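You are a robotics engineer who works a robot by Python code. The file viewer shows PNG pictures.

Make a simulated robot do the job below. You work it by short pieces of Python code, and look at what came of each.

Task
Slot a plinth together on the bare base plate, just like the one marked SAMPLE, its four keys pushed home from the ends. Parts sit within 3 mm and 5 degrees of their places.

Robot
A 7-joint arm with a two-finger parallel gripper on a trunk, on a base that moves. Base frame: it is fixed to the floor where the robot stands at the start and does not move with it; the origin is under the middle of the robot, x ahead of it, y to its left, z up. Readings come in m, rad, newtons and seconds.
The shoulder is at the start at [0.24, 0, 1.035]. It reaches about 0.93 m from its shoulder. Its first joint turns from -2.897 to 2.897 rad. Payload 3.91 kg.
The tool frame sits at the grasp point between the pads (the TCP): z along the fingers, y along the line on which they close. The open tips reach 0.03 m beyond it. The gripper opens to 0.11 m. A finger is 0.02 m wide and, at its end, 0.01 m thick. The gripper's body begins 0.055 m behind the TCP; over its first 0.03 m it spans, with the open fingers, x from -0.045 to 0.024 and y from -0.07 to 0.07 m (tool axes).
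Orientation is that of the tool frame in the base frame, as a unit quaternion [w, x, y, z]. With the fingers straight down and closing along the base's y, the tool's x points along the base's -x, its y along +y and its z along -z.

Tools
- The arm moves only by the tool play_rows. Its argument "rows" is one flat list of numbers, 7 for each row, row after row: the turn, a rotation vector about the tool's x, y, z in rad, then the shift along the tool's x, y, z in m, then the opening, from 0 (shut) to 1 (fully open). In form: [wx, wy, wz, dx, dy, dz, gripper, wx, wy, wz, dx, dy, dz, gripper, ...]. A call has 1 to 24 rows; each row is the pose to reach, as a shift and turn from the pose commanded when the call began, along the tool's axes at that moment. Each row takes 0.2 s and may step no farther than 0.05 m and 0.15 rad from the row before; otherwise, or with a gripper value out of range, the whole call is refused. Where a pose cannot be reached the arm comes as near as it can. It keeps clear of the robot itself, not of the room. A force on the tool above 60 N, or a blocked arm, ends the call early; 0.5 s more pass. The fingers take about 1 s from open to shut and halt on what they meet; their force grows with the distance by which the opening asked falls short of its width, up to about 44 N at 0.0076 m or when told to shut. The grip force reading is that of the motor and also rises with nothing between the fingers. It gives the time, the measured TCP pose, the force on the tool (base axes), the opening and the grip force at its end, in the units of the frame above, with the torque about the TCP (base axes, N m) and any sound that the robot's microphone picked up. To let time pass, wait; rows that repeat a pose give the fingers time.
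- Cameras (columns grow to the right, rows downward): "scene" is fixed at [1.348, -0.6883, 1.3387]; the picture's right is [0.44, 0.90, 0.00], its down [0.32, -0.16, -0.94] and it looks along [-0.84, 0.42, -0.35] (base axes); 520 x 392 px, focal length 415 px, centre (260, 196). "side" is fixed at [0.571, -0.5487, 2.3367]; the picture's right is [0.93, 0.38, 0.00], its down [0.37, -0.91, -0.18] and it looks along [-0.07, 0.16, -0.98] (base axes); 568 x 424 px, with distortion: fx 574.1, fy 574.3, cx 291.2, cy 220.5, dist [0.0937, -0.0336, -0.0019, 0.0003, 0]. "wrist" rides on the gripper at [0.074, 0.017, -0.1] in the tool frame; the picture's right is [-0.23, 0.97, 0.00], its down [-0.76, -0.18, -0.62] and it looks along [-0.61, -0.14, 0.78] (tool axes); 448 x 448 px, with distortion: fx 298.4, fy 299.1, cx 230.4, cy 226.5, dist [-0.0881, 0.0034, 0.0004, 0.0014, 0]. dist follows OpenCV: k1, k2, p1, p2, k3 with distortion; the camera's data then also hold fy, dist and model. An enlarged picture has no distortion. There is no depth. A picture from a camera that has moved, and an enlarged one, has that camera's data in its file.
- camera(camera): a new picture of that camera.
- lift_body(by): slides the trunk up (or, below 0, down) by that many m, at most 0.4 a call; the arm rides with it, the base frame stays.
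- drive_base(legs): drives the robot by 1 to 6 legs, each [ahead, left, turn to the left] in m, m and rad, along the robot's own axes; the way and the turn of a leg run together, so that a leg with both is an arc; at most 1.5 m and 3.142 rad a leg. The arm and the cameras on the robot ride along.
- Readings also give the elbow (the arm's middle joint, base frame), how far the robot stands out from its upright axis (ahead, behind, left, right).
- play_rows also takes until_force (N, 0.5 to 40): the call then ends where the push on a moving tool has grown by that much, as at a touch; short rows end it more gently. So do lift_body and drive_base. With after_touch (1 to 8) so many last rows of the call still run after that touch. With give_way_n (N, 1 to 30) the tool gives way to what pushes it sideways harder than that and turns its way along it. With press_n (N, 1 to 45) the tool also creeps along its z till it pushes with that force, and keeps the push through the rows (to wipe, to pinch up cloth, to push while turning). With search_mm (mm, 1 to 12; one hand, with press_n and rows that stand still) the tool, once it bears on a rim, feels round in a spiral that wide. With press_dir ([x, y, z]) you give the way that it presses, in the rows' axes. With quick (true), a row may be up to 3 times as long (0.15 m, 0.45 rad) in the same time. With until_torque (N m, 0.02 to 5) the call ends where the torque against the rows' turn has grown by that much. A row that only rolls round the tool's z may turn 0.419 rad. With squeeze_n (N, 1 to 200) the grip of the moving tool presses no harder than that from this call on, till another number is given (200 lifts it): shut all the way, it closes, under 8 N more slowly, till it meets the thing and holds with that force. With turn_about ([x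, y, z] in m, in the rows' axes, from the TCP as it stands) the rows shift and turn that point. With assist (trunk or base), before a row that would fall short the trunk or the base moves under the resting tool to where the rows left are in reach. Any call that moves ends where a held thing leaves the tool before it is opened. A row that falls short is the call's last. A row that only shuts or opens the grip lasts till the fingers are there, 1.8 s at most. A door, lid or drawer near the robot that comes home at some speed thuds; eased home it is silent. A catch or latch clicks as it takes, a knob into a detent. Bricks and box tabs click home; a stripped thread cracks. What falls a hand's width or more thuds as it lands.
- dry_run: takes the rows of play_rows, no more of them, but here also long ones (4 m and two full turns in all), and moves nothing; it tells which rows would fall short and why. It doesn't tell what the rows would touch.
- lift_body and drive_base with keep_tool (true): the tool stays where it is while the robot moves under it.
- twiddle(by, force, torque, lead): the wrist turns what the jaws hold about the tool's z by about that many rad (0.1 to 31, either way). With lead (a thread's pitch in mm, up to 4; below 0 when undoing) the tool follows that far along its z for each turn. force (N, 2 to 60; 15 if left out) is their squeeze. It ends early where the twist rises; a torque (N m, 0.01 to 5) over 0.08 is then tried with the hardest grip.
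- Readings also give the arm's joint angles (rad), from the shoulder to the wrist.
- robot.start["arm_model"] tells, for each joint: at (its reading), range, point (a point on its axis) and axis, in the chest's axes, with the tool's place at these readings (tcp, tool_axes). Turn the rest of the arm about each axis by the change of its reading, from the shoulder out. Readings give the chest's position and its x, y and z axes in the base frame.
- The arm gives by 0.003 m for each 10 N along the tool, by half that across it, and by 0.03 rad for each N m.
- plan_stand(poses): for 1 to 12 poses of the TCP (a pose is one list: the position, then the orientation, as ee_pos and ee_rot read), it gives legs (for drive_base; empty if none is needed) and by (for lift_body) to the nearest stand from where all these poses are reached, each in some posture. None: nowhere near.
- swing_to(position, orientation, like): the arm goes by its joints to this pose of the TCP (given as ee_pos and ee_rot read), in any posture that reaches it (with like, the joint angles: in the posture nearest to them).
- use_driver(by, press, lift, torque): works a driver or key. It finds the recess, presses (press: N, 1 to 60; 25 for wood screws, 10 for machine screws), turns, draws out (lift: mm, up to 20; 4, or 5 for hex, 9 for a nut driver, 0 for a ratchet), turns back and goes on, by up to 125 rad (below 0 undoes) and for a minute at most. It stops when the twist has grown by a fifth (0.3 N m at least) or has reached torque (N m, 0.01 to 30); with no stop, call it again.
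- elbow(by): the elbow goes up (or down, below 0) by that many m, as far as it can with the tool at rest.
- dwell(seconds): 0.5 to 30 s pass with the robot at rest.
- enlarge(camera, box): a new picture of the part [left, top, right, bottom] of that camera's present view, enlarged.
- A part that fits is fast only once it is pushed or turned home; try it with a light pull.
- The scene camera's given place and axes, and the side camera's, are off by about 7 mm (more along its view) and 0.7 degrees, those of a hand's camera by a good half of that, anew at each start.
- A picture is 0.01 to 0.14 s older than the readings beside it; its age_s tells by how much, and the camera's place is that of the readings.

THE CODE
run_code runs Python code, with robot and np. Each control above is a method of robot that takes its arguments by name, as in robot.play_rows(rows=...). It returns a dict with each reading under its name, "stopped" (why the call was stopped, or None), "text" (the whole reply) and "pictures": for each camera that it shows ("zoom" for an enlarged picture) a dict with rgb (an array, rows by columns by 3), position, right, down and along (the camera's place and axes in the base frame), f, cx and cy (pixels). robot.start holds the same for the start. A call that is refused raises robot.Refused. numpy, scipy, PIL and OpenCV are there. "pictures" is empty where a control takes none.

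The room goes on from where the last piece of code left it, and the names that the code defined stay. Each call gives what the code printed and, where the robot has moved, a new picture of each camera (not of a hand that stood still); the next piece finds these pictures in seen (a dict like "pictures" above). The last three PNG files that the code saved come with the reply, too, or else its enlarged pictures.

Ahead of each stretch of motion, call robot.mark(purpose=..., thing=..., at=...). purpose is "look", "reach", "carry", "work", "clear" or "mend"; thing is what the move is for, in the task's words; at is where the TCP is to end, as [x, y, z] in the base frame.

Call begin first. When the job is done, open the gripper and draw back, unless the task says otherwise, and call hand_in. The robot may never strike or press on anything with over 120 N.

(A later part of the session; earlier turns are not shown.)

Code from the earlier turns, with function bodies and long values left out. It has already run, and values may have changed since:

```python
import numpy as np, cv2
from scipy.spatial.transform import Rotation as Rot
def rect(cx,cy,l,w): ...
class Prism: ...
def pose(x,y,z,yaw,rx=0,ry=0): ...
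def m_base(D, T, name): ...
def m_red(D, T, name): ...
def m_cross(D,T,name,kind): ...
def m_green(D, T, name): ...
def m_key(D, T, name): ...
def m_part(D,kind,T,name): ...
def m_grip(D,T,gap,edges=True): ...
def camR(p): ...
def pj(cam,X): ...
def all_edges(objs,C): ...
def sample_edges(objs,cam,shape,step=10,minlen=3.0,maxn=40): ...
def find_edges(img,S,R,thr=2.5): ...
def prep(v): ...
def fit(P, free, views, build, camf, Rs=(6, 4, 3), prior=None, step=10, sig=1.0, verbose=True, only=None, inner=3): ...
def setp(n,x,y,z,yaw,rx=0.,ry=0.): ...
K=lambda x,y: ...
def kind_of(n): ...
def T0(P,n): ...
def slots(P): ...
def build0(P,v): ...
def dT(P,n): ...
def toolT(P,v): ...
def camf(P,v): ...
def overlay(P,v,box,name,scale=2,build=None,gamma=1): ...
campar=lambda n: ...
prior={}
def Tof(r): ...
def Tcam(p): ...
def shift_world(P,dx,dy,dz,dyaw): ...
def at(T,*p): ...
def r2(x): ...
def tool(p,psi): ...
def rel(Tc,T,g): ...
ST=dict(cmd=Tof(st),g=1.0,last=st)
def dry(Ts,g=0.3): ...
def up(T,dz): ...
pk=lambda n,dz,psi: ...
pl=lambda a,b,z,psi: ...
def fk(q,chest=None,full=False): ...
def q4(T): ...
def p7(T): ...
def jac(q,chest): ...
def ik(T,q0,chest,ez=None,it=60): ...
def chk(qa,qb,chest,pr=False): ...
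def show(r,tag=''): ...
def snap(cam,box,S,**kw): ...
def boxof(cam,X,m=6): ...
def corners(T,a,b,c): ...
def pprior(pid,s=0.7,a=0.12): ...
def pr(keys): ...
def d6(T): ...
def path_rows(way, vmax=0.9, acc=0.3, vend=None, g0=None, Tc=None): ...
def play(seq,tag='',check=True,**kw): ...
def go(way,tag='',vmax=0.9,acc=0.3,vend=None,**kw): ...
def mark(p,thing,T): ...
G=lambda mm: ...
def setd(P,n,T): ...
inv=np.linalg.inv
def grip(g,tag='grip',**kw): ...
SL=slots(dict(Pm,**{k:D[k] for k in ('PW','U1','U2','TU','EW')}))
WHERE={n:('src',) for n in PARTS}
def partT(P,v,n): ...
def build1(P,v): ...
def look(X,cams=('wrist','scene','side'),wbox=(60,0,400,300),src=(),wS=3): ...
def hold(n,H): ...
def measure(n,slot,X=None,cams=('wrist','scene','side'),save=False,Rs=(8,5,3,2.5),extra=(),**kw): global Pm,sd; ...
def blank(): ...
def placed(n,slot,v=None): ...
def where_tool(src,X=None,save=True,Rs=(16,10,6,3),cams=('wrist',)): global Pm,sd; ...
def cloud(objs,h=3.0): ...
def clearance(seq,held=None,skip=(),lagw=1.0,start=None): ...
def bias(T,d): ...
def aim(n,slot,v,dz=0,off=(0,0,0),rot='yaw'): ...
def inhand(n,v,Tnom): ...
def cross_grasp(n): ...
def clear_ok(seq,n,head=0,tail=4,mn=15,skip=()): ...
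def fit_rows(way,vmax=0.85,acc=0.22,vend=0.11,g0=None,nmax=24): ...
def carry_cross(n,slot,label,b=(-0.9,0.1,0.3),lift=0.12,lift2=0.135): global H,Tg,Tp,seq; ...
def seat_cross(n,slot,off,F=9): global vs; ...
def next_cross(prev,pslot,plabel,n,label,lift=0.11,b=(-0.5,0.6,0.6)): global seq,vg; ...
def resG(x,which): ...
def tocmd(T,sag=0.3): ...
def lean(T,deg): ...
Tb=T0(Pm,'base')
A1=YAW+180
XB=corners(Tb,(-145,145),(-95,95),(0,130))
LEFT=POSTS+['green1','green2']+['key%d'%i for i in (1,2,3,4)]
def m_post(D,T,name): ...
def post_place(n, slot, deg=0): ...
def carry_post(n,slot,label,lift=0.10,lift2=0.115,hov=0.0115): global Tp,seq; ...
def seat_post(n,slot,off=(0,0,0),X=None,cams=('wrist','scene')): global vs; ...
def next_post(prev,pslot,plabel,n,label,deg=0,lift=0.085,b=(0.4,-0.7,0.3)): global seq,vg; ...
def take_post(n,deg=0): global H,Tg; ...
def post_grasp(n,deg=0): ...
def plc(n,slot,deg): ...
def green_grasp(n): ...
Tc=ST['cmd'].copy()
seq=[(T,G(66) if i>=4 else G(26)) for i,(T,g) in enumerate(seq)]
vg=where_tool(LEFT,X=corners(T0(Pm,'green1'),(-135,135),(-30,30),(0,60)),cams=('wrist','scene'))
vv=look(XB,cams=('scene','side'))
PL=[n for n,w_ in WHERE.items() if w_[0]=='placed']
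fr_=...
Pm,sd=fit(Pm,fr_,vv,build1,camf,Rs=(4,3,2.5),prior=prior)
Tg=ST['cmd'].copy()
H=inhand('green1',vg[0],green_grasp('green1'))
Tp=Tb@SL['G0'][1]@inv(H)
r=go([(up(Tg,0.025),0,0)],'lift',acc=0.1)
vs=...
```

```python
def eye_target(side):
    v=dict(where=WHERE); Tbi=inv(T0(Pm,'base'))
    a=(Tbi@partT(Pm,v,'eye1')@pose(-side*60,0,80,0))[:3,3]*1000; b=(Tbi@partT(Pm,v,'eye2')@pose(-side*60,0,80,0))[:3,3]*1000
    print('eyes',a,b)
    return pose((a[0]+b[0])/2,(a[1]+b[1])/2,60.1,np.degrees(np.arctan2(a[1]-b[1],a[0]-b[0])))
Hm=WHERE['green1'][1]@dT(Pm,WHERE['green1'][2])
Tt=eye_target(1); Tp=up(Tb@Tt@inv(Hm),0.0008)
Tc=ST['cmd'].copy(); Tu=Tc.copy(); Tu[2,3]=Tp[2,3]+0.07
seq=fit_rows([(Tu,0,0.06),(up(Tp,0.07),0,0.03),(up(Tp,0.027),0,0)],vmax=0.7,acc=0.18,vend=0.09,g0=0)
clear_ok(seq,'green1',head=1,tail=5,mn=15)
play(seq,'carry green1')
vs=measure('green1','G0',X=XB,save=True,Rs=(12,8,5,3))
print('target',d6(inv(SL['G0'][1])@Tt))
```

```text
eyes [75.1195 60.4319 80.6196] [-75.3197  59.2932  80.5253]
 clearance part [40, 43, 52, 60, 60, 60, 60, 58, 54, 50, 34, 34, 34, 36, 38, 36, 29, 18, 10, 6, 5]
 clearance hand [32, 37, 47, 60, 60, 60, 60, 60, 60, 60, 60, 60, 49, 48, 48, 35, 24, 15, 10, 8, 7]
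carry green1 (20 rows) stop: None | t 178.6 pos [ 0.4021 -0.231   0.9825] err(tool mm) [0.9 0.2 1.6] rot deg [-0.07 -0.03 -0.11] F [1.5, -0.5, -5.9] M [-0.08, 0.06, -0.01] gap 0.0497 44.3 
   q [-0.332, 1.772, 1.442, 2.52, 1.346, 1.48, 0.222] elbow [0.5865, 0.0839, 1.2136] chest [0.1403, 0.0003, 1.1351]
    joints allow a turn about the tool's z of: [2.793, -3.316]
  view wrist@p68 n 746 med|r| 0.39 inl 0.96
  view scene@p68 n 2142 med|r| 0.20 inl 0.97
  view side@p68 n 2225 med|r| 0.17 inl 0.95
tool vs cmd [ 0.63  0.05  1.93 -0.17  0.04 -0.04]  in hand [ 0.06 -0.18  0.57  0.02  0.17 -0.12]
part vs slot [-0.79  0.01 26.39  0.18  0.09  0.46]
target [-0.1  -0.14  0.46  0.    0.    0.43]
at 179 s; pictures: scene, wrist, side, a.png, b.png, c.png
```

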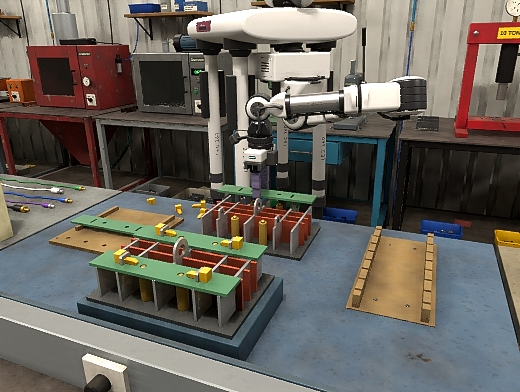

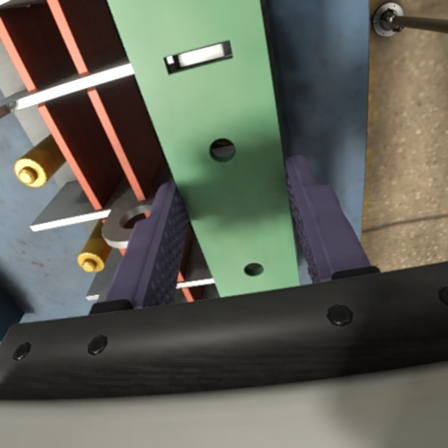

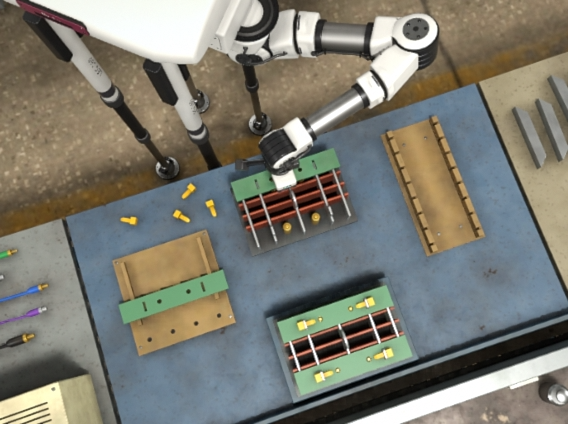

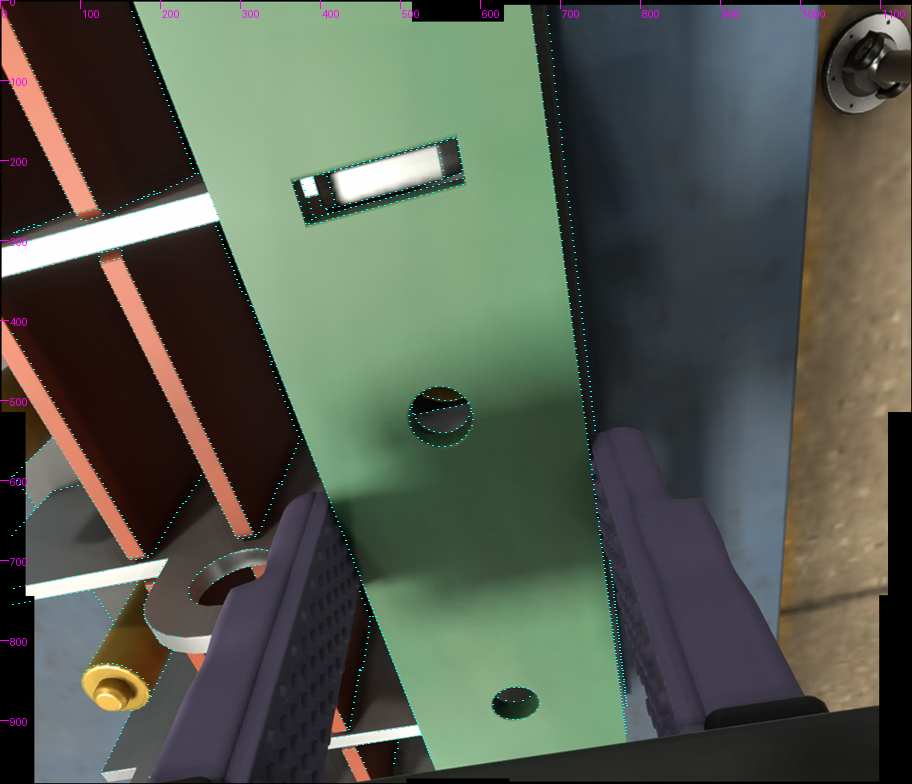

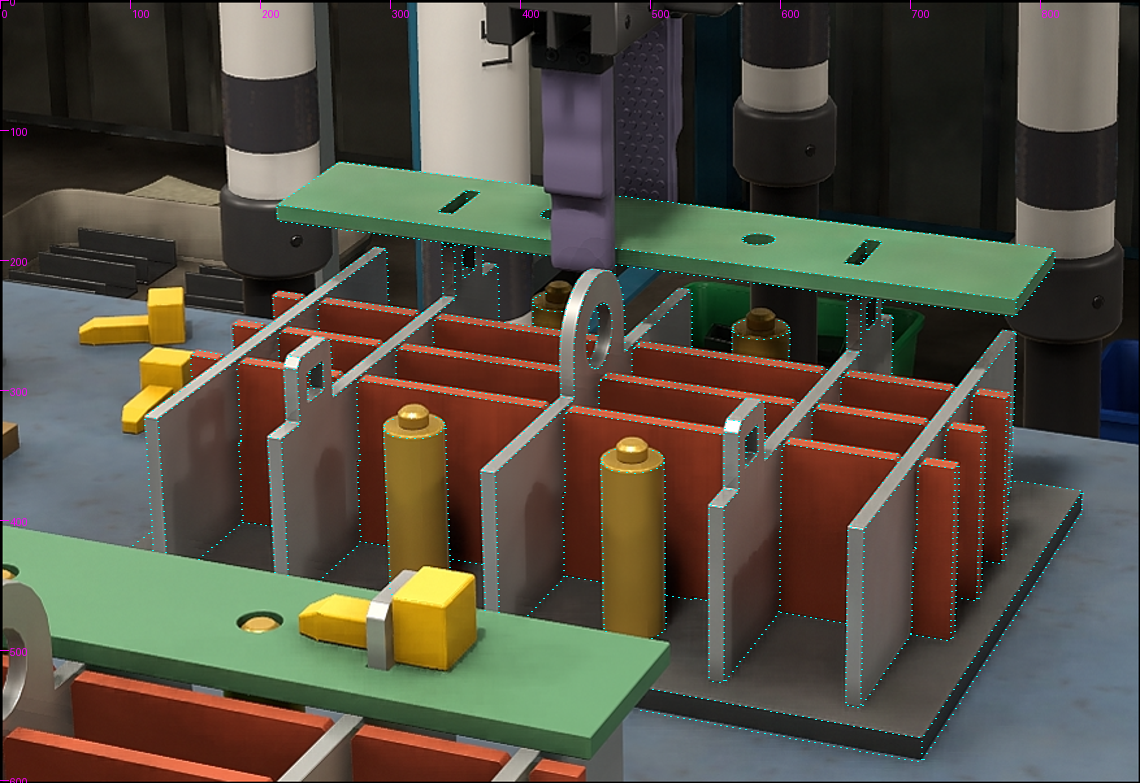

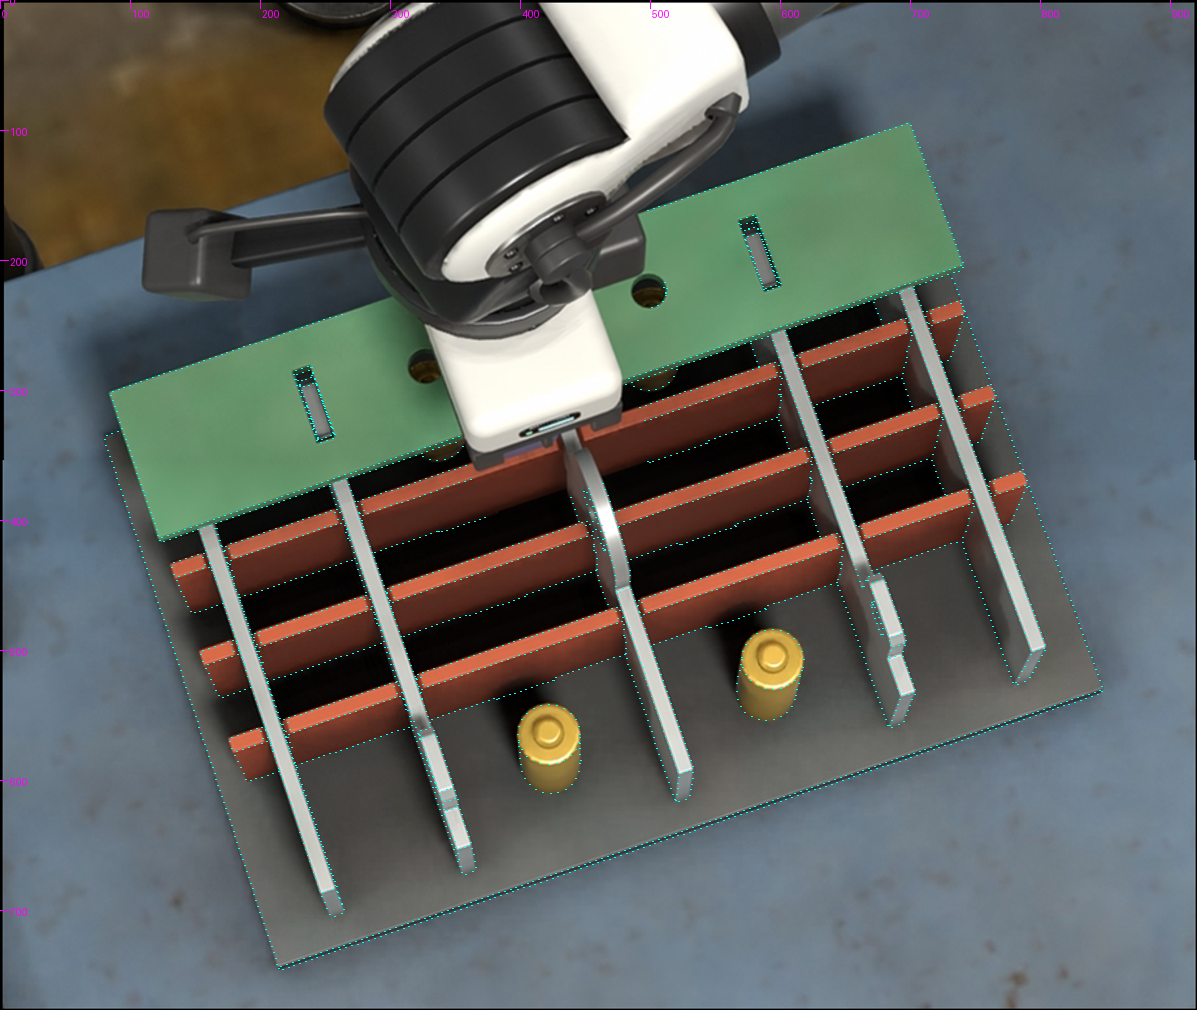

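```python
T1=aim('green1','G0',vs[0],0.0238,off=(-0.35,-0.1,0),rot=False)
r=go([(T1,0,0)],'align',acc=0.03)
vs=measure('green1','G0',X=XB,cams=('wrist','side'),save=False,Rs=(8,5,3))
overlay(Pm,vs[0],[380,100,680,350],'a.png',3,build=build1)
```

```text
align (3 rows) stop: None | t 179.5 pos [ 0.4025 -0.2299  0.9813] err(tool mm) [0.4 0.9 0.2] rot deg [-0.14 -0.18 -0.11] F [0.1, -0.9, -5.3] M [-0.05, 0.06, -0.01] gap 0.0497 43.8 
   q [-0.333, 1.768, 1.447, 2.522, 1.351, 1.478, 0.222] elbow [0.5851, 0.0836, 1.2115] chest [0.1403, 0.0003, 1.1352]
    joints allow a turn about the tool's z of: [2.793, -3.316]
  view wrist@p69 n 756 med|r| 0.39 inl 0.97
  view side@p69 n 2193 med|r| 0.17 inl 0.95
tool vs cmd [ 0.19  0.31  1.   -0.14 -0.01 -0.01]  in hand [ 0.07 -0.19  0.58 -0.04  0.19 -0.13]
part vs slot [ 0.12  0.14 24.76  0.09  0.06  0.43]
at 180 s; pictures: scene, wrist, side, a.png
```

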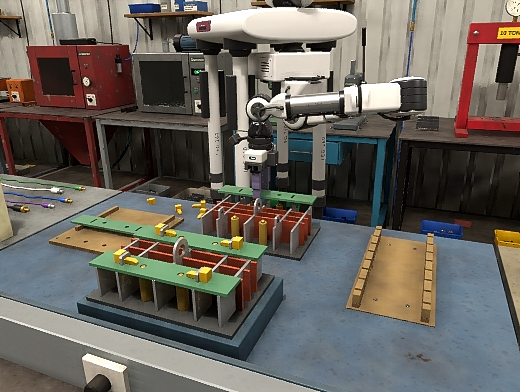

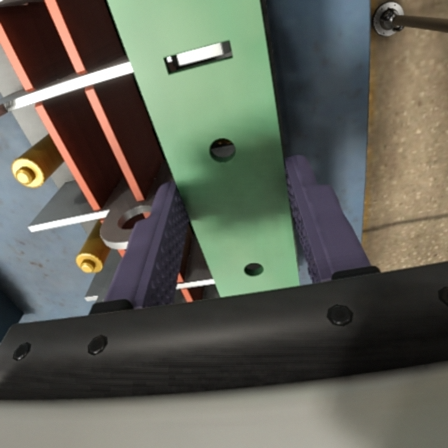

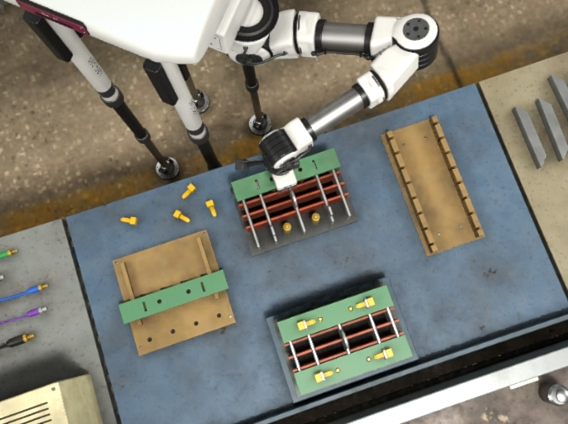

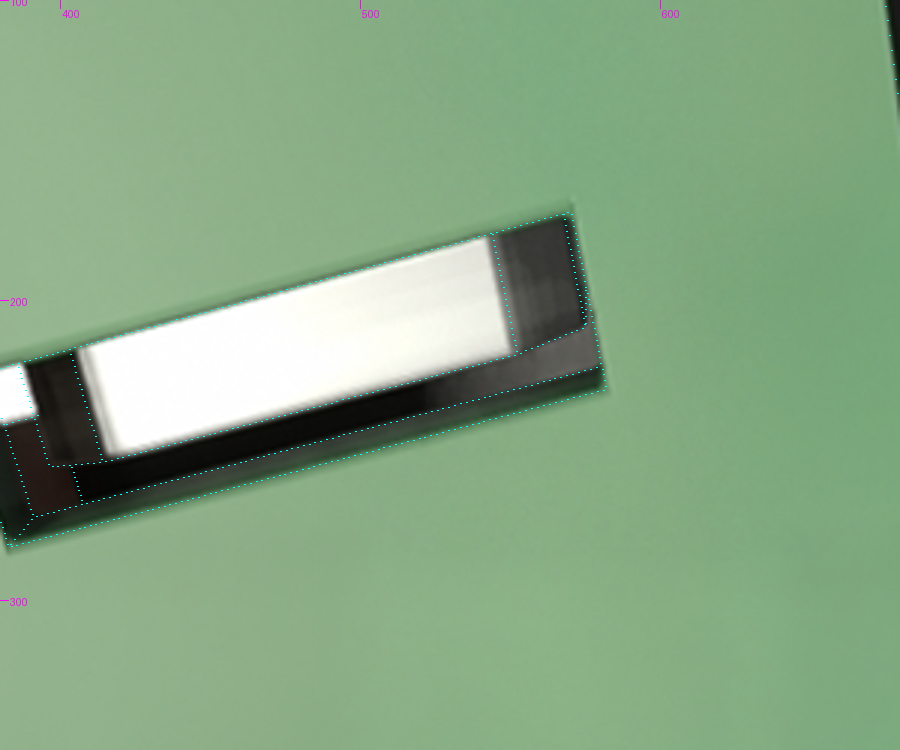

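```python
T1=aim('green1','G0',vs[0],0.0,off=(-0.08,0,0),rot=False)
seq=[(up(T1,d*1e-3),0) for d in (23.8,22.8,21.6,20.2,18.5,16,13,10,8)]
r=play(seq,'lower green1',until_force=4)
vs=measure('green1','G0',X=XB,cams=('wrist','scene'),save=True,Rs=(12,8,5,3))
```

```text
lower green1 (9 rows) stop: None | t 181.8 pos [ 0.4028 -0.2307  0.9645] err(tool mm) [0.5 0.3 0.3] rot deg [-0.18 -0.07 -0.11] F [-0.3, 0.2, -6.3] M [-0.06, 0.09, -0.01] gap 0.0497 43.6 
   q [-0.326, 1.754, 1.506, 2.527, 1.408, 1.457, 0.215] elbow [0.5875, 0.0782, 1.2054] chest [0.1403, 0.0003, 1.1352]
    joints allow a turn about the tool's z of: [2.793, -3.316]
  view wrist@p70 n 715 med|r| 0.42 inl 0.95
  view scene@p70 n 2024 med|r| 0.19 inl 0.97
tool vs cmd [ 0.02  0.    1.34 -0.14 -0.01  0.02]  in hand [ 0.12 -0.19  0.52  0.07  0.18 -0.15]
part vs slot [ 0.14 -0.31  7.59  0.21  0.05  0.38]
at 182 s; pictures: scene, wrist, side, a.png, b.png
```

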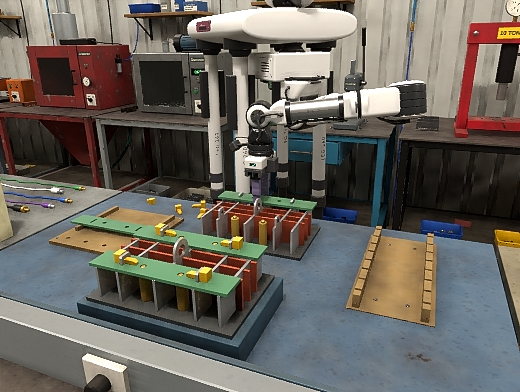

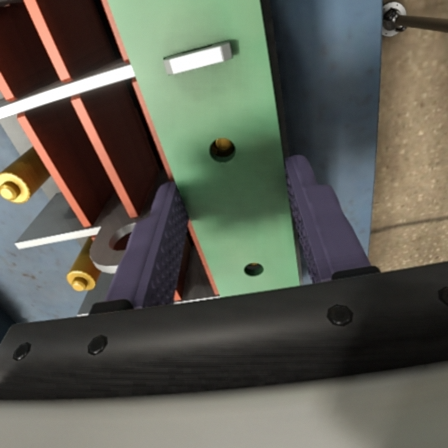

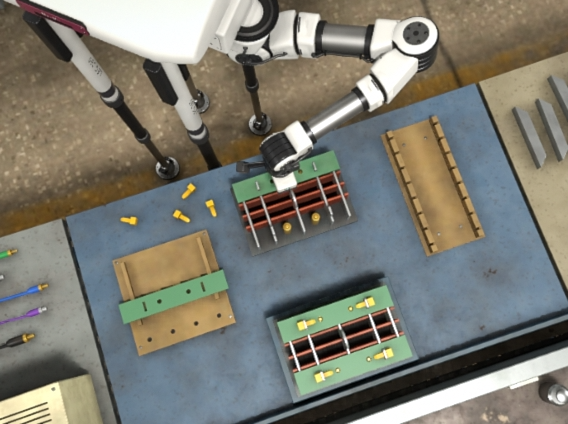

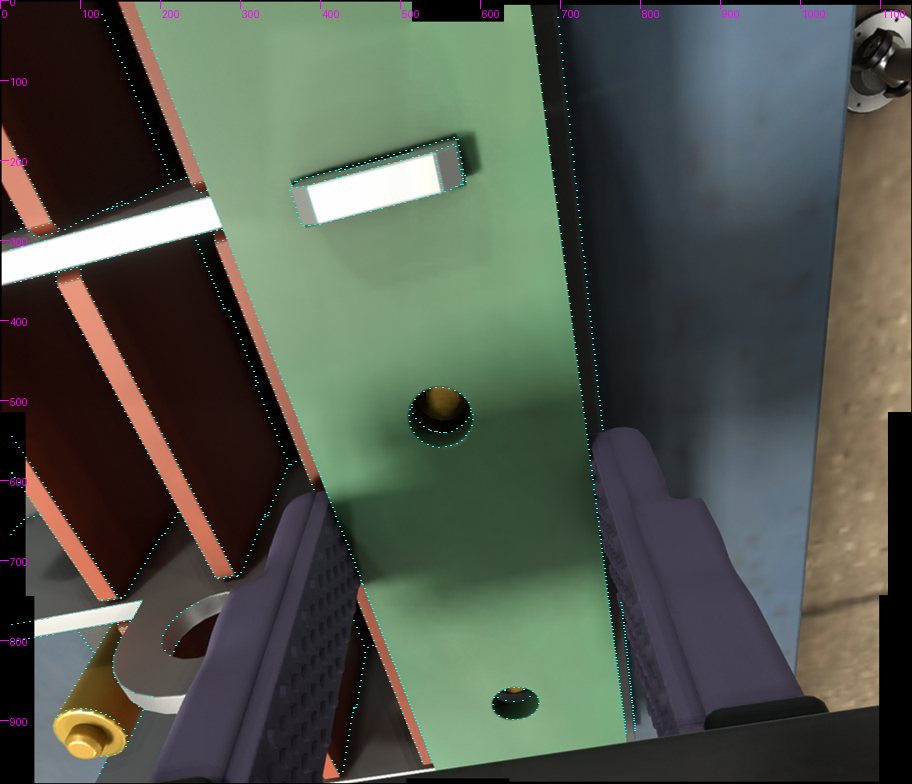

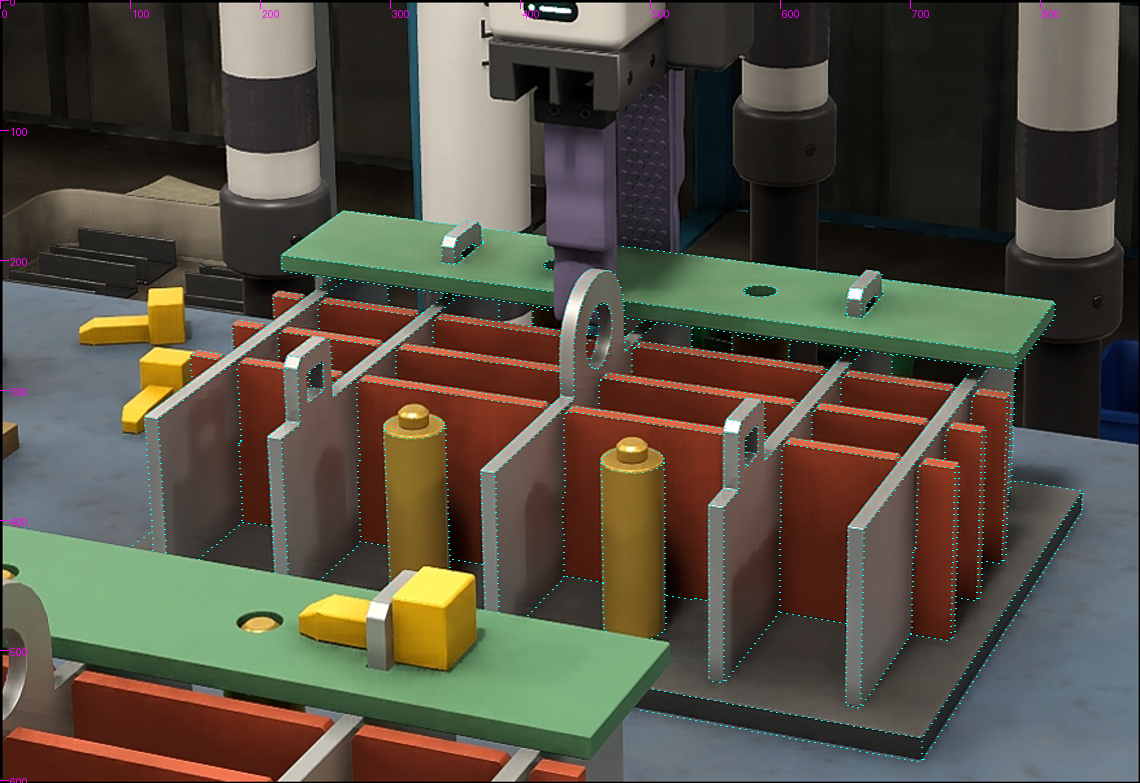

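```python
T1=aim('green1','G0',vs[0],0.0,off=(0.0,-0.15,0),rot=False)
seq=[(up(T1,d*1e-3),0) for d in (6.3,4.8,3.2,1.6,0,-1.4)]
r=play(seq,'seat green1',until_force=9)
vs=measure('green1','G0',X=XB,cams=('wrist','scene'),save=True,Rs=(12,8,5,3))
```

```text
seat green1 (6 rows) stop: stopped in row 6: the force on the tool changed by as much as was asked; the commanded pose now lies on the row's line, as far along as the tool got | t 183.9 pos [ 0.4034 -0.2305  0.9578] err(tool mm) [-0.3 -0.2 -2. ] rot deg [-0.14 -0.18 -0.11] F [0.5, 1.4, -4.9] M [-0.04, 0.0, 0.0] gap 0.0497 43.9 
   q [-0.323, 1.749, 1.525, 2.529, 1.428, 1.45, 0.211] elbow [0.5888, 0.0816, 1.2022] chest [0.1402, 0.0004, 1.1352]
    joints allow a turn about the tool's z of: [2.793, -3.316] / stopped in row 6: the force on the tool changed by as much as was asked; the commanded pose now lies on the row's line, as far along as the tool got
  view wrist@p71 n 703 med|r| 0.41 inl 0.97
  view scene@p71 n 1978 med|r| 0.19 inl 0.97
tool vs cmd [ 0.24 -0.03  0.37  0.03  0.13  0.13]  in hand [ 0.06 -0.16  0.55  0.11  0.18 -0.13]
part vs slot [ 0.01 -0.33  1.62  0.22  0.02  0.4 ]
at 184 s; pictures: scene, wrist, side, a.png, b.png
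```

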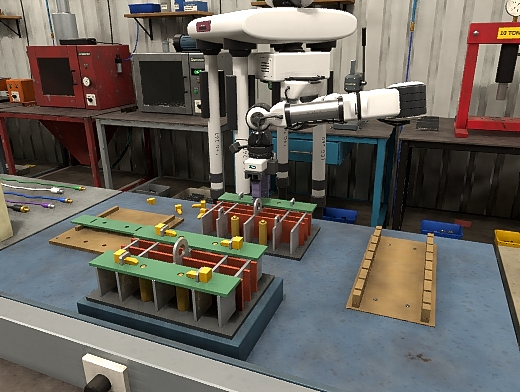

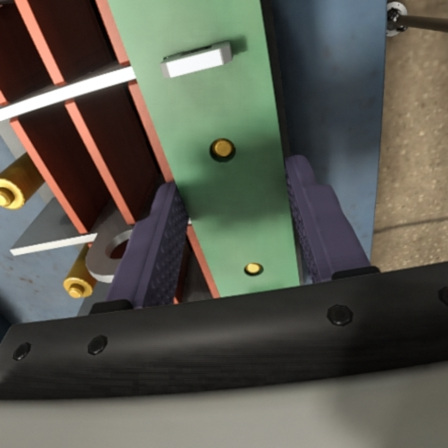

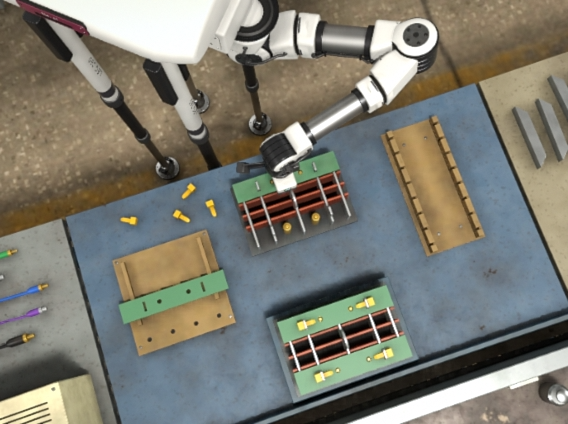

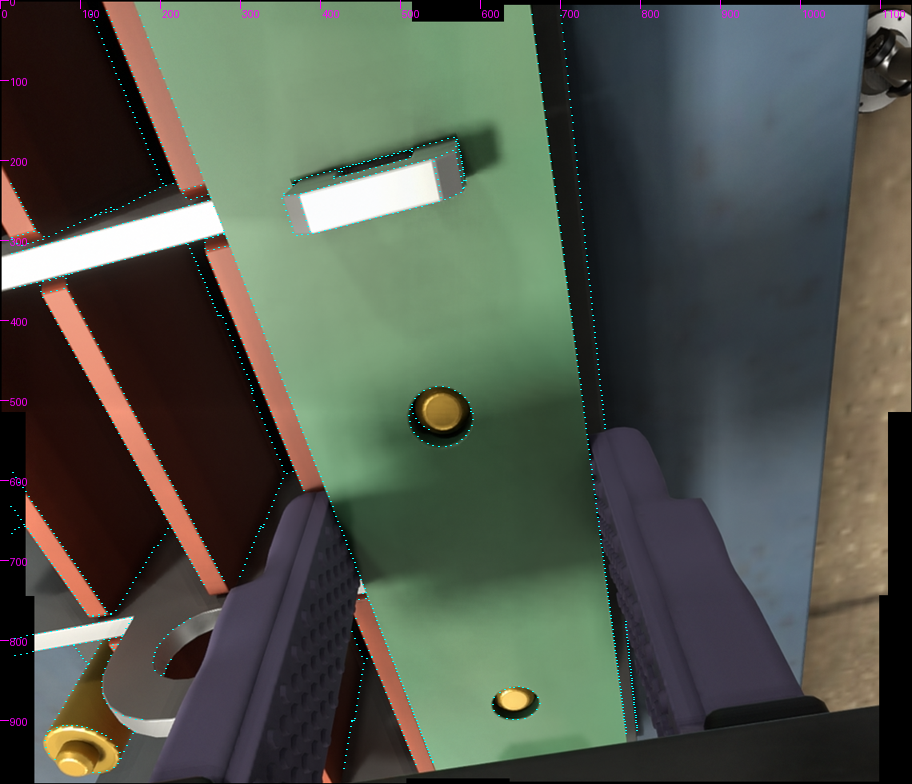

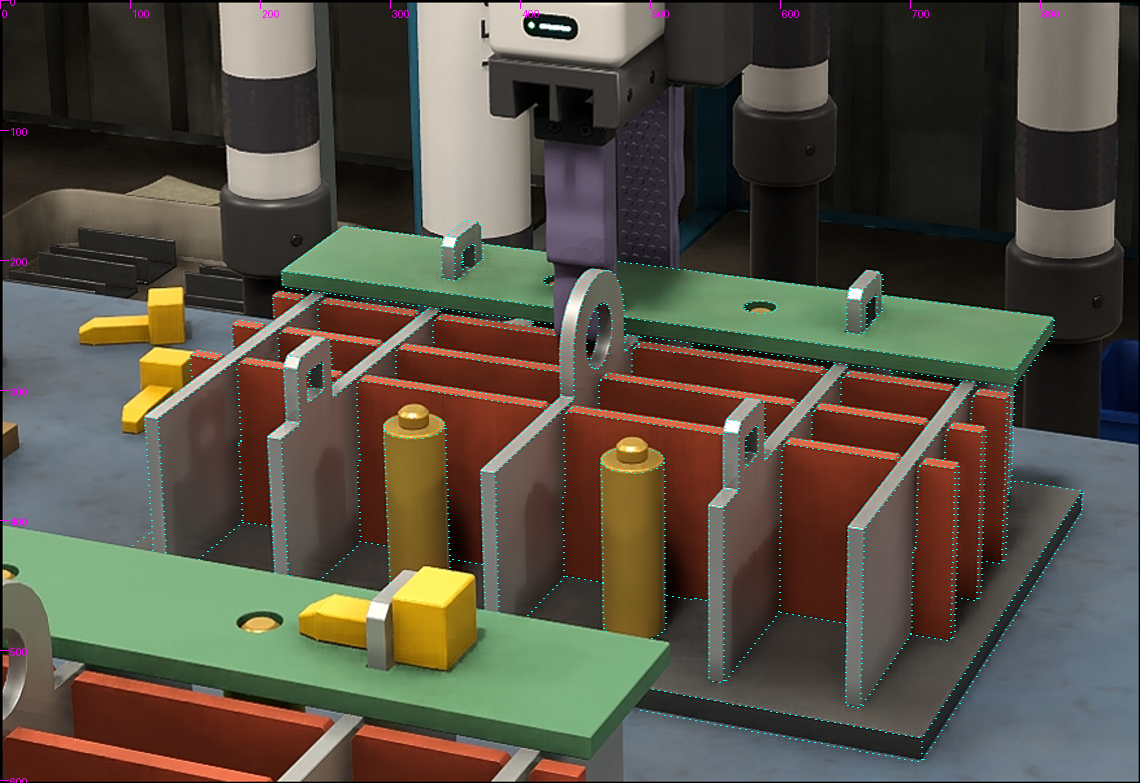

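```python
Tc=T1.copy(); Tc[2,3]=toolT(Pm,vs[0])[2,3]+0.0003; ST['cmd']=Tc.copy()
placed('green1','G0',vs[0]); Pm['at_green1.2']=0.5; Pm['at_green1.3']=0.
Tg=bias(green_grasp('green2'),(0.3,0.2,1.4))
seq=fit_rows([(up(Tc,0.08),G(56),0.03),(up(Tg,0.115),G(66),0.07),(Tg,G(66),0)],vmax=0.85,acc=0.25,vend=0.1,g0=G(56))
seq=[(T,G(66) if i>=4 else G(56)) for i,(T,g) in enumerate(seq)]
clear_ok(seq,None,head=4,tail=5,mn=12)
mark('clear','first green strip',up(Tc,0.06))
grip(G(56),'open')
mark('reach','second green strip',Tg)
play(seq,'to green2')
vg=where_tool(LEFT,X=corners(T0(Pm,'green2'),(-135,135),(-30,30),(0,60)),cams=('wrist','scene'))
print('tool vs ideal',d6(inv(green_grasp('green2'))@toolT(Pm,vg[0])))
def survey(names,cams=('scene','side'),pidfrom=None):
    global Pm,sd
    keep=dT(Pm,pidfrom) if pidfrom else None
    vv=look(XB,cams=cams)
    if pidfrom: setd(Pm,vv[0]['pid'],keep)
    fr_=[]
    for n in names: fr_+=['at_%s.%d'%(n,j) for j in ((0,1,2) if n.startswith('post') else (0,1,2,3,4,5))]
    Pm,sd=fit(Pm,fr_,vv,build1,camf,Rs=(5,3,2.5),prior=prior)
    for n in names: print(n,WHERE[n][1],np.round([Pm['at_%s.%d'%(n,j)] for j in range(6)],2))
    return vv
vv=survey(['green1','eye1','eye2','ring','post3','post4'],pidfrom=vg[0]['pid'])
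overlay(Pm,vv[0],None,'b.png',1.3,build=build1)
```

```text
clearance hand [0, 2, 4, 26, 52, 57, 60, 60, 60, 60, 60, 60, 60, 60, 46, 27, 14, 8, 8, 8]
open (1 rows) stop: None | t 184.7 pos [ 0.4035 -0.2306  0.9579] err(tool mm) [-0.3 -0.3 -0.2] rot deg [-0.14 -0.18 -0.11] F [-0.8, -0.8, 0.6] M [-0.03, -0.01, -0.03] gap 0.0556 0.0 
   q [-0.323, 1.749, 1.527, 2.529, 1.429, 1.45, 0.211] elbow [0.5888, 0.0816, 1.2022] chest [0.1401, 0.0004, 1.1353]
    mean force: [-0.76, 0.65, -1.38] / joints allow a turn about the tool's z of: [2.793, -3.316]
to green2 (19 rows) stop: None | t 189.0 pos [ 0.2562 -0.6096  0.9113] err(tool mm) [0.1 0.8 0.2] rot deg [-0.15  0.07 -0.23] F [-0.2, 0.8, -1.0] M [0.01, 0.0, 0.0] gap 0.0654 0.1 
   q [0.897, 1.684, 1.772, 1.326, 1.407, 1.407, 0.223] elbow [0.4403, -0.3011, 1.1692] chest [0.1401, 0.0004, 1.1353]
    joints allow a turn about the tool's z of: [2.793, -3.316]
  view wrist@p73 n 176 med|r| 0.29 inl 1.00
  view scene@p73 n 186 med|r| 0.19 inl 0.98
tool vs cmd [ 0.93  0.12  0.6  -0.12  0.05 -0.22]
tool vs ideal [ 0.63 -0.08 -0.8  -0.12  0.05 -0.22]
  view scene@p73 n 1988 med|r| 0.20 inl 0.98
  view side@p73 n 1618 med|r| 0.20 inl 0.89
green1 G0 [-0.09 -0.39  0.4   0.2  -0.02  0.38]
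eye1 C3 [-0.1   0.06  0.59 -0.09 -0.02  0.08]
eye2 C1 [ 0.69 -0.28  0.49 -0.02  0.01  0.14]
ring C2 [ 0.54  0.05  0.49  0.08 -0.06 -0.15]
post3 P3 [ -0.38   0.26   0.11   0.     0.   -41.16]
post4 P2 [  0.45   0.28   0.18   0.     0.   -41.18]
at 189 s; pictures: scene, wrist, side, a.png, b.png
```

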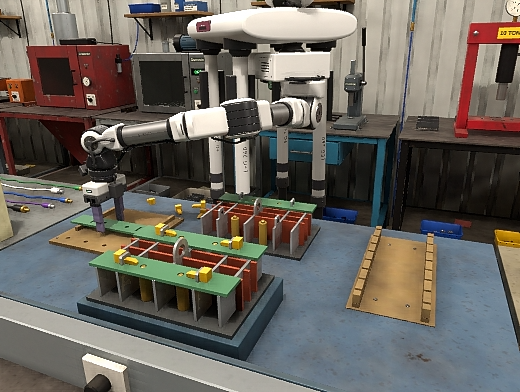

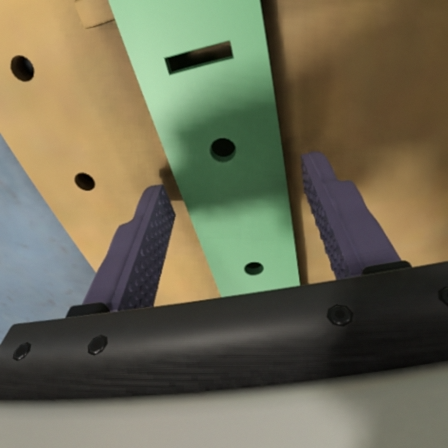

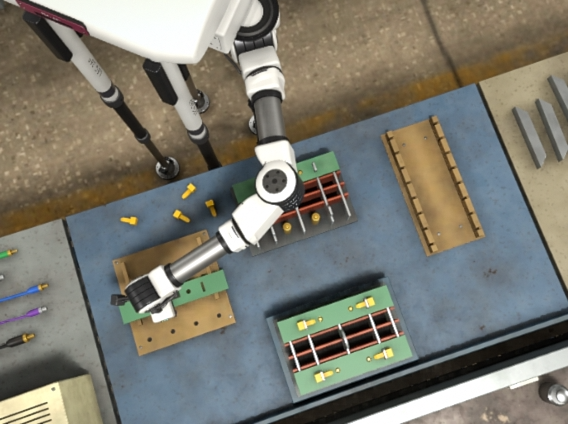

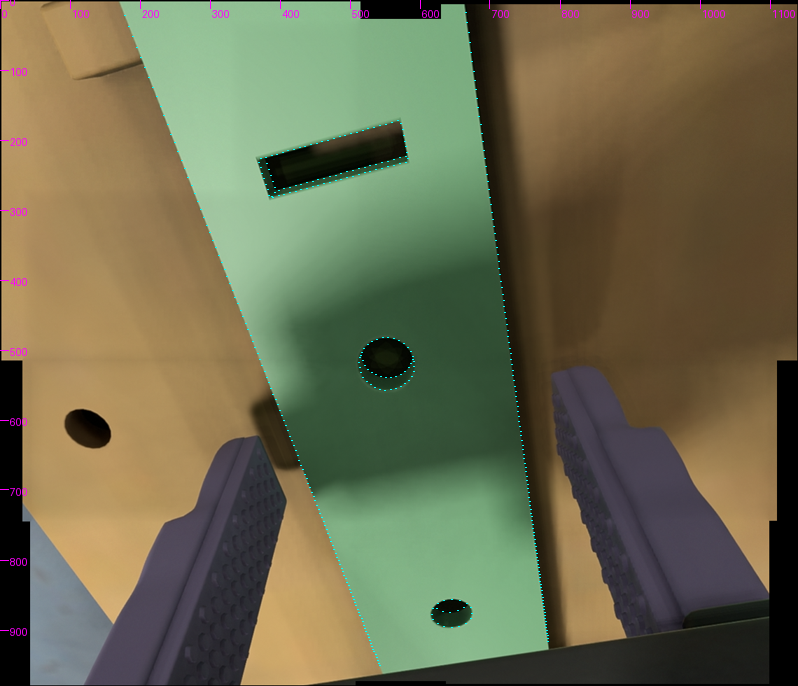

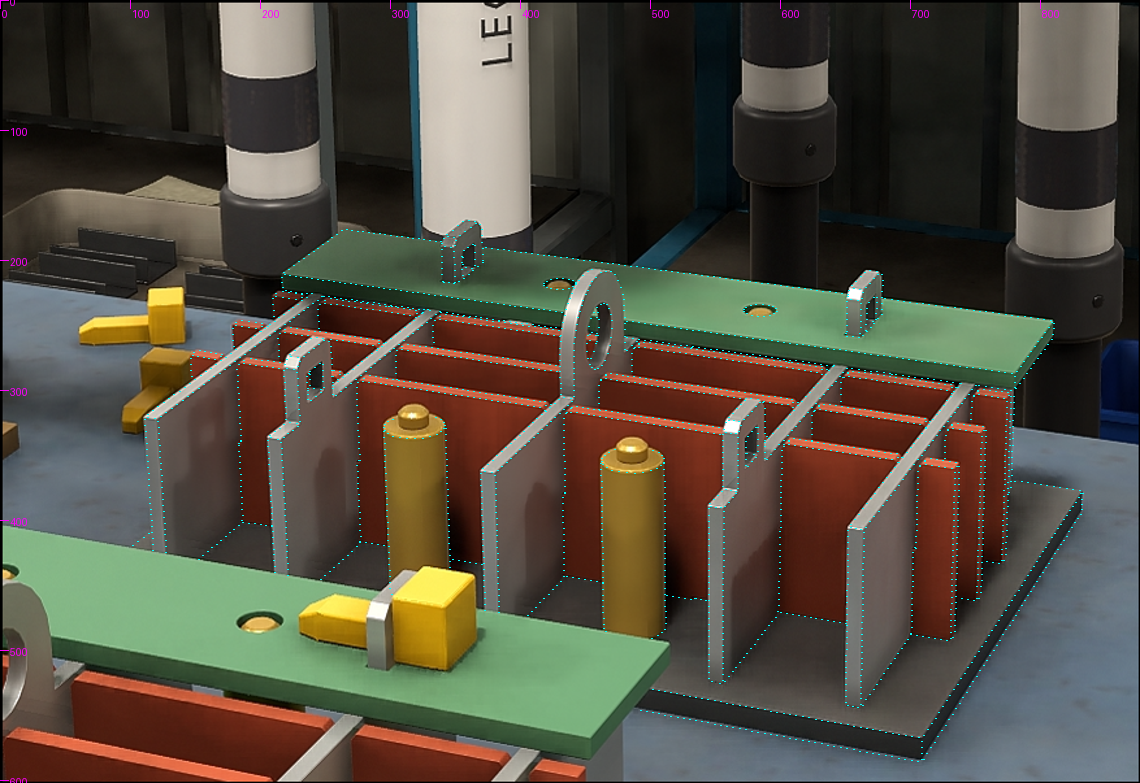

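```python
Tg=ST['cmd'].copy(); H=inhand('green2',vg[0],green_grasp('green2')); H[:3,:3]=(inv(toolT(Pm,vg[0]))@T0(Pm,'green2'))[:3,:3]@Rot.from_euler('yz',[0.15,-0.1],degrees=True).as_matrix()
r=grip(0.0); assert 0.046<r['finger_gap']<0.052
hid=hold('green2',H)
Tt=eye_target(-1); Tp=bias(Tb@Tt@inv(H),(0.3,0,1.2))
Tu=Tg.copy(); Tu[2,3]=Tp[2,3]+0.062
seq=fit_rows([(Tu,0,0.06),(up(Tp,0.062),0,0.028),(up(Tp,0.0265),0,0)],vmax=0.7,acc=0.16,vend=0.09,g0=0)
clear_ok(seq,'green2',head=1,tail=5,mn=15)
mark('carry','second green strip',Tp)
play(seq,'carry green2')
vs=measure('green2','G1',X=XB,save=False,Rs=(12,8,5,3))
print('target',d6(inv(SL['G1'][1])@Tt)); overlay(Pm,vs[0],None,'a.png',0.7,build=build1)
```

```text
grip (1 rows) stop: None | t 190.1 pos [ 0.256  -0.6096  0.9111] err(tool mm) [0.2 1.  0.4] rot deg [-0.11 -0.04 -0.23] F [-0.7, -0.1, -0.5] M [0.01, 0.03, 0.05] gap 0.0498 43.8 
   q [0.897, 1.684, 1.772, 1.326, 1.408, 1.407, 0.223] elbow [0.4403, -0.3011, 1.1692] chest [0.1401, 0.0004, 1.1353]
    mean force: [0.05, 0.01, 0.19] / joints allow a turn about the tool's z of: [2.793, -3.316]
eyes [ 75.2709 -59.8784  80.6119] [-75.1116 -60.7096  80.4708]
 clearance part [60, 60, 60, 60, 60, 60, 60, 60, 43, 41, 41, 41, 41, 40, 40, 37, 29, 18, 10, 6, 6]
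 clearance hand [60, 60, 60, 60, 60, 60, 60, 60, 60, 60, 60, 60, 46, 42, 42, 39, 26, 16, 10, 8, 7]
carry green2 (20 rows) stop: None | t 194.4 pos [ 0.4818 -0.3204  0.9833] err(tool mm) [-0.2  0.8  1.4] rot deg [-0.05 -0.08 -0.01] F [0.0, -0.3, -6.2] M [-0.05, 0.1, -0.04] gap 0.0498 44.2 
   q [-0.162, 1.813, 1.552, 2.145, 1.354, 1.459, 0.44] elbow [0.5893, 0.02, 1.2222] chest [0.1404, 0.0002, 1.1352]
    joints allow a turn about the tool's z of: [2.443, -3.491]
  view wrist@p75 n 894 med|r| 0.42 inl 0.96
  view scene@p75 n 1511 med|r| 0.22 inl 0.97
  view side@p75 n 1216 med|r| 0.31 inl 0.88
tool vs cmd [ 0.87 -0.44  0.93 -0.11  0.14 -0.02]  in hand [ 0.18 -0.16  0.26  0.12 -0.11  0.11]
part vs slot [-0.38 -0.83 27.44  0.23  0.03  0.45]
target [ 0.08 -0.29  0.46  0.    0.    0.32]
at 194 s; pictures: scene, wrist, side, a.png
```

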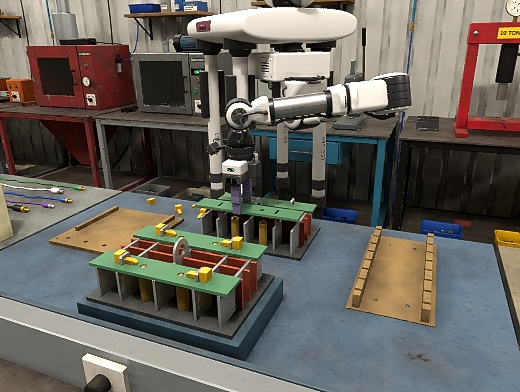

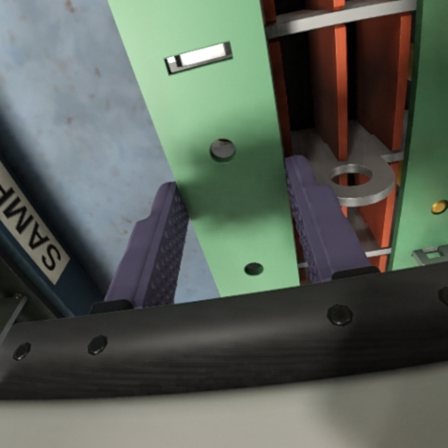

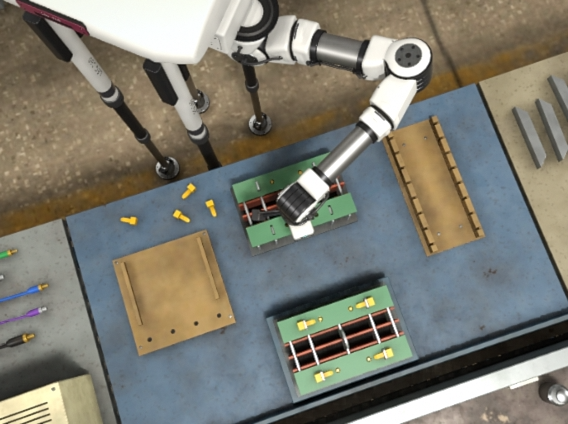

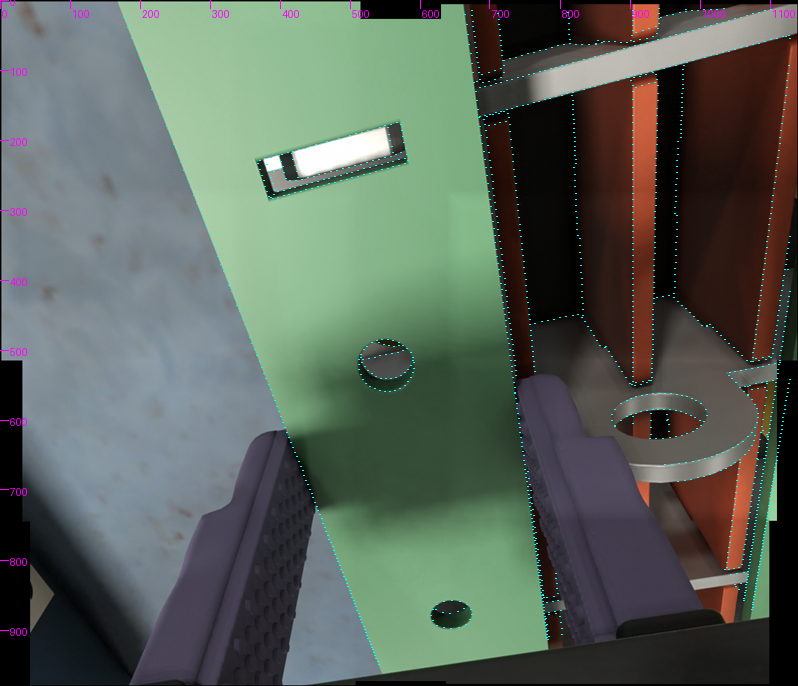

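```python
T1=aim('green2','G1',vs[0],0.0238,off=(-0.18,-0.45,0),rot=False)
r=go([(T1,0,0)],'align',acc=0.03)
vs=measure('green2','G1',X=XB,cams=('wrist','side'),save=False,Rs=(8,5,3))
overlay(Pm,vs[0],[380,100,680,350],'a.png',3,build=build1)
```

```text
align (4 rows) stop: None | t 195.5 pos [ 0.4824 -0.3213  0.9812] err(tool mm) [ 0.1 -0.6 -0.1] rot deg [-0.09  0.02 -0.12] F [0.3, 0.1, -5.9] M [-0.06, 0.03, -0.03] gap 0.0498 43.7 
   q [-0.162, 1.81, 1.559, 2.145, 1.361, 1.454, 0.44] elbow [0.5917, 0.0195, 1.2213] chest [0.1404, 0.0003, 1.1352]
    joints allow a turn about the tool's z of: [2.443, -3.491]
  view wrist@p76 n 855 med|r| 0.39 inl 0.95
  view side@p76 n 1210 med|r| 0.29 inl 0.88
tool vs cmd [ 0.16 -1.2   0.75 -0.07  0.14 -0.06]  in hand [ 0.18 -0.17  0.25  0.05 -0.14  0.1 ]
part vs slot [ 0.54 -1.23 23.98  0.12 -0.    0.48]
at 196 s; pictures: scene, wrist, side, a.png
```

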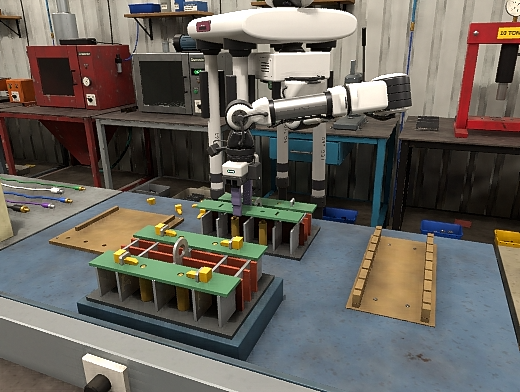

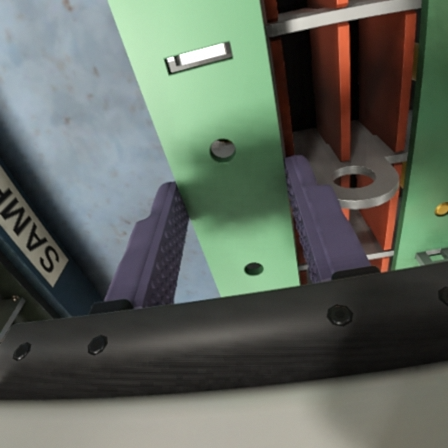

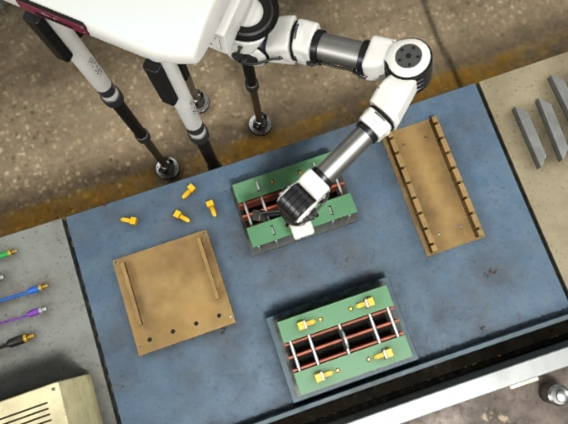

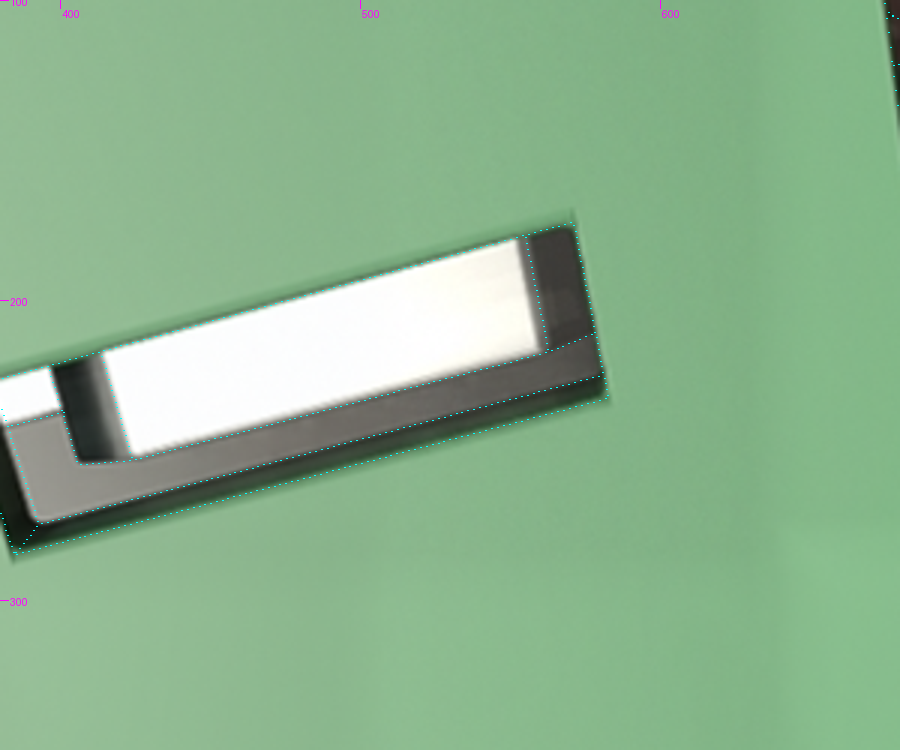

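```python
T1=aim('green2','G1',vs[0],0.0,off=(0.08,-0.45,0),rot=False)
seq=[(up(T1,d*1e-3),0) for d in (23.7,23.1,22.3,21.3,20,18.2,16,13,10,8)]
r=play(seq,'lower green2',until_force=3.5)
vs=measure('green2','G1',X=XB,cams=('wrist','scene'),save=True,Rs=(12,8,5,3))
```

```text
lower green2 (10 rows) stop: stopped in row 10: the force on the tool changed by as much as was asked; the commanded pose now lies on the row's line, as far along as the tool got | t 198.0 pos [ 0.4819 -0.3211  0.9721] err(tool mm) [-0.1 -0.9 -7. ] rot deg [-0.09  0.02 -0.01] F [0.9, -0.1, -5.7] M [-0.07, 0.06, -0.01] gap 0.0498 44.0 
   q [-0.159, 1.799, 1.58, 2.154, 1.381, 1.442, 0.433] elbow [0.5941, 0.0202, 1.2189] chest [0.1404, 0.0003, 1.1352]
    joints allow a turn about the tool's z of: [2.443, -3.491] / stopped in row 10: the force on the tool changed by as much as was asked; the commanded pose now lies on the row's line, as far along as the tool got
  view wrist@p77 n 793 med|r| 0.41 inl 0.94
  view scene@p77 n 1454 med|r| 0.27 inl 0.97
tool vs cmd [ 0.68  0.26  1.1  -0.02  0.12 -0.01]  in hand [ 0.14 -0.17  0.3   0.12 -0.11  0.11]
part vs slot [-0.43  0.09 14.68  0.23  0.04  0.45]
at 198 s; pictures: scene, wrist, side, a.png, b.png
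```

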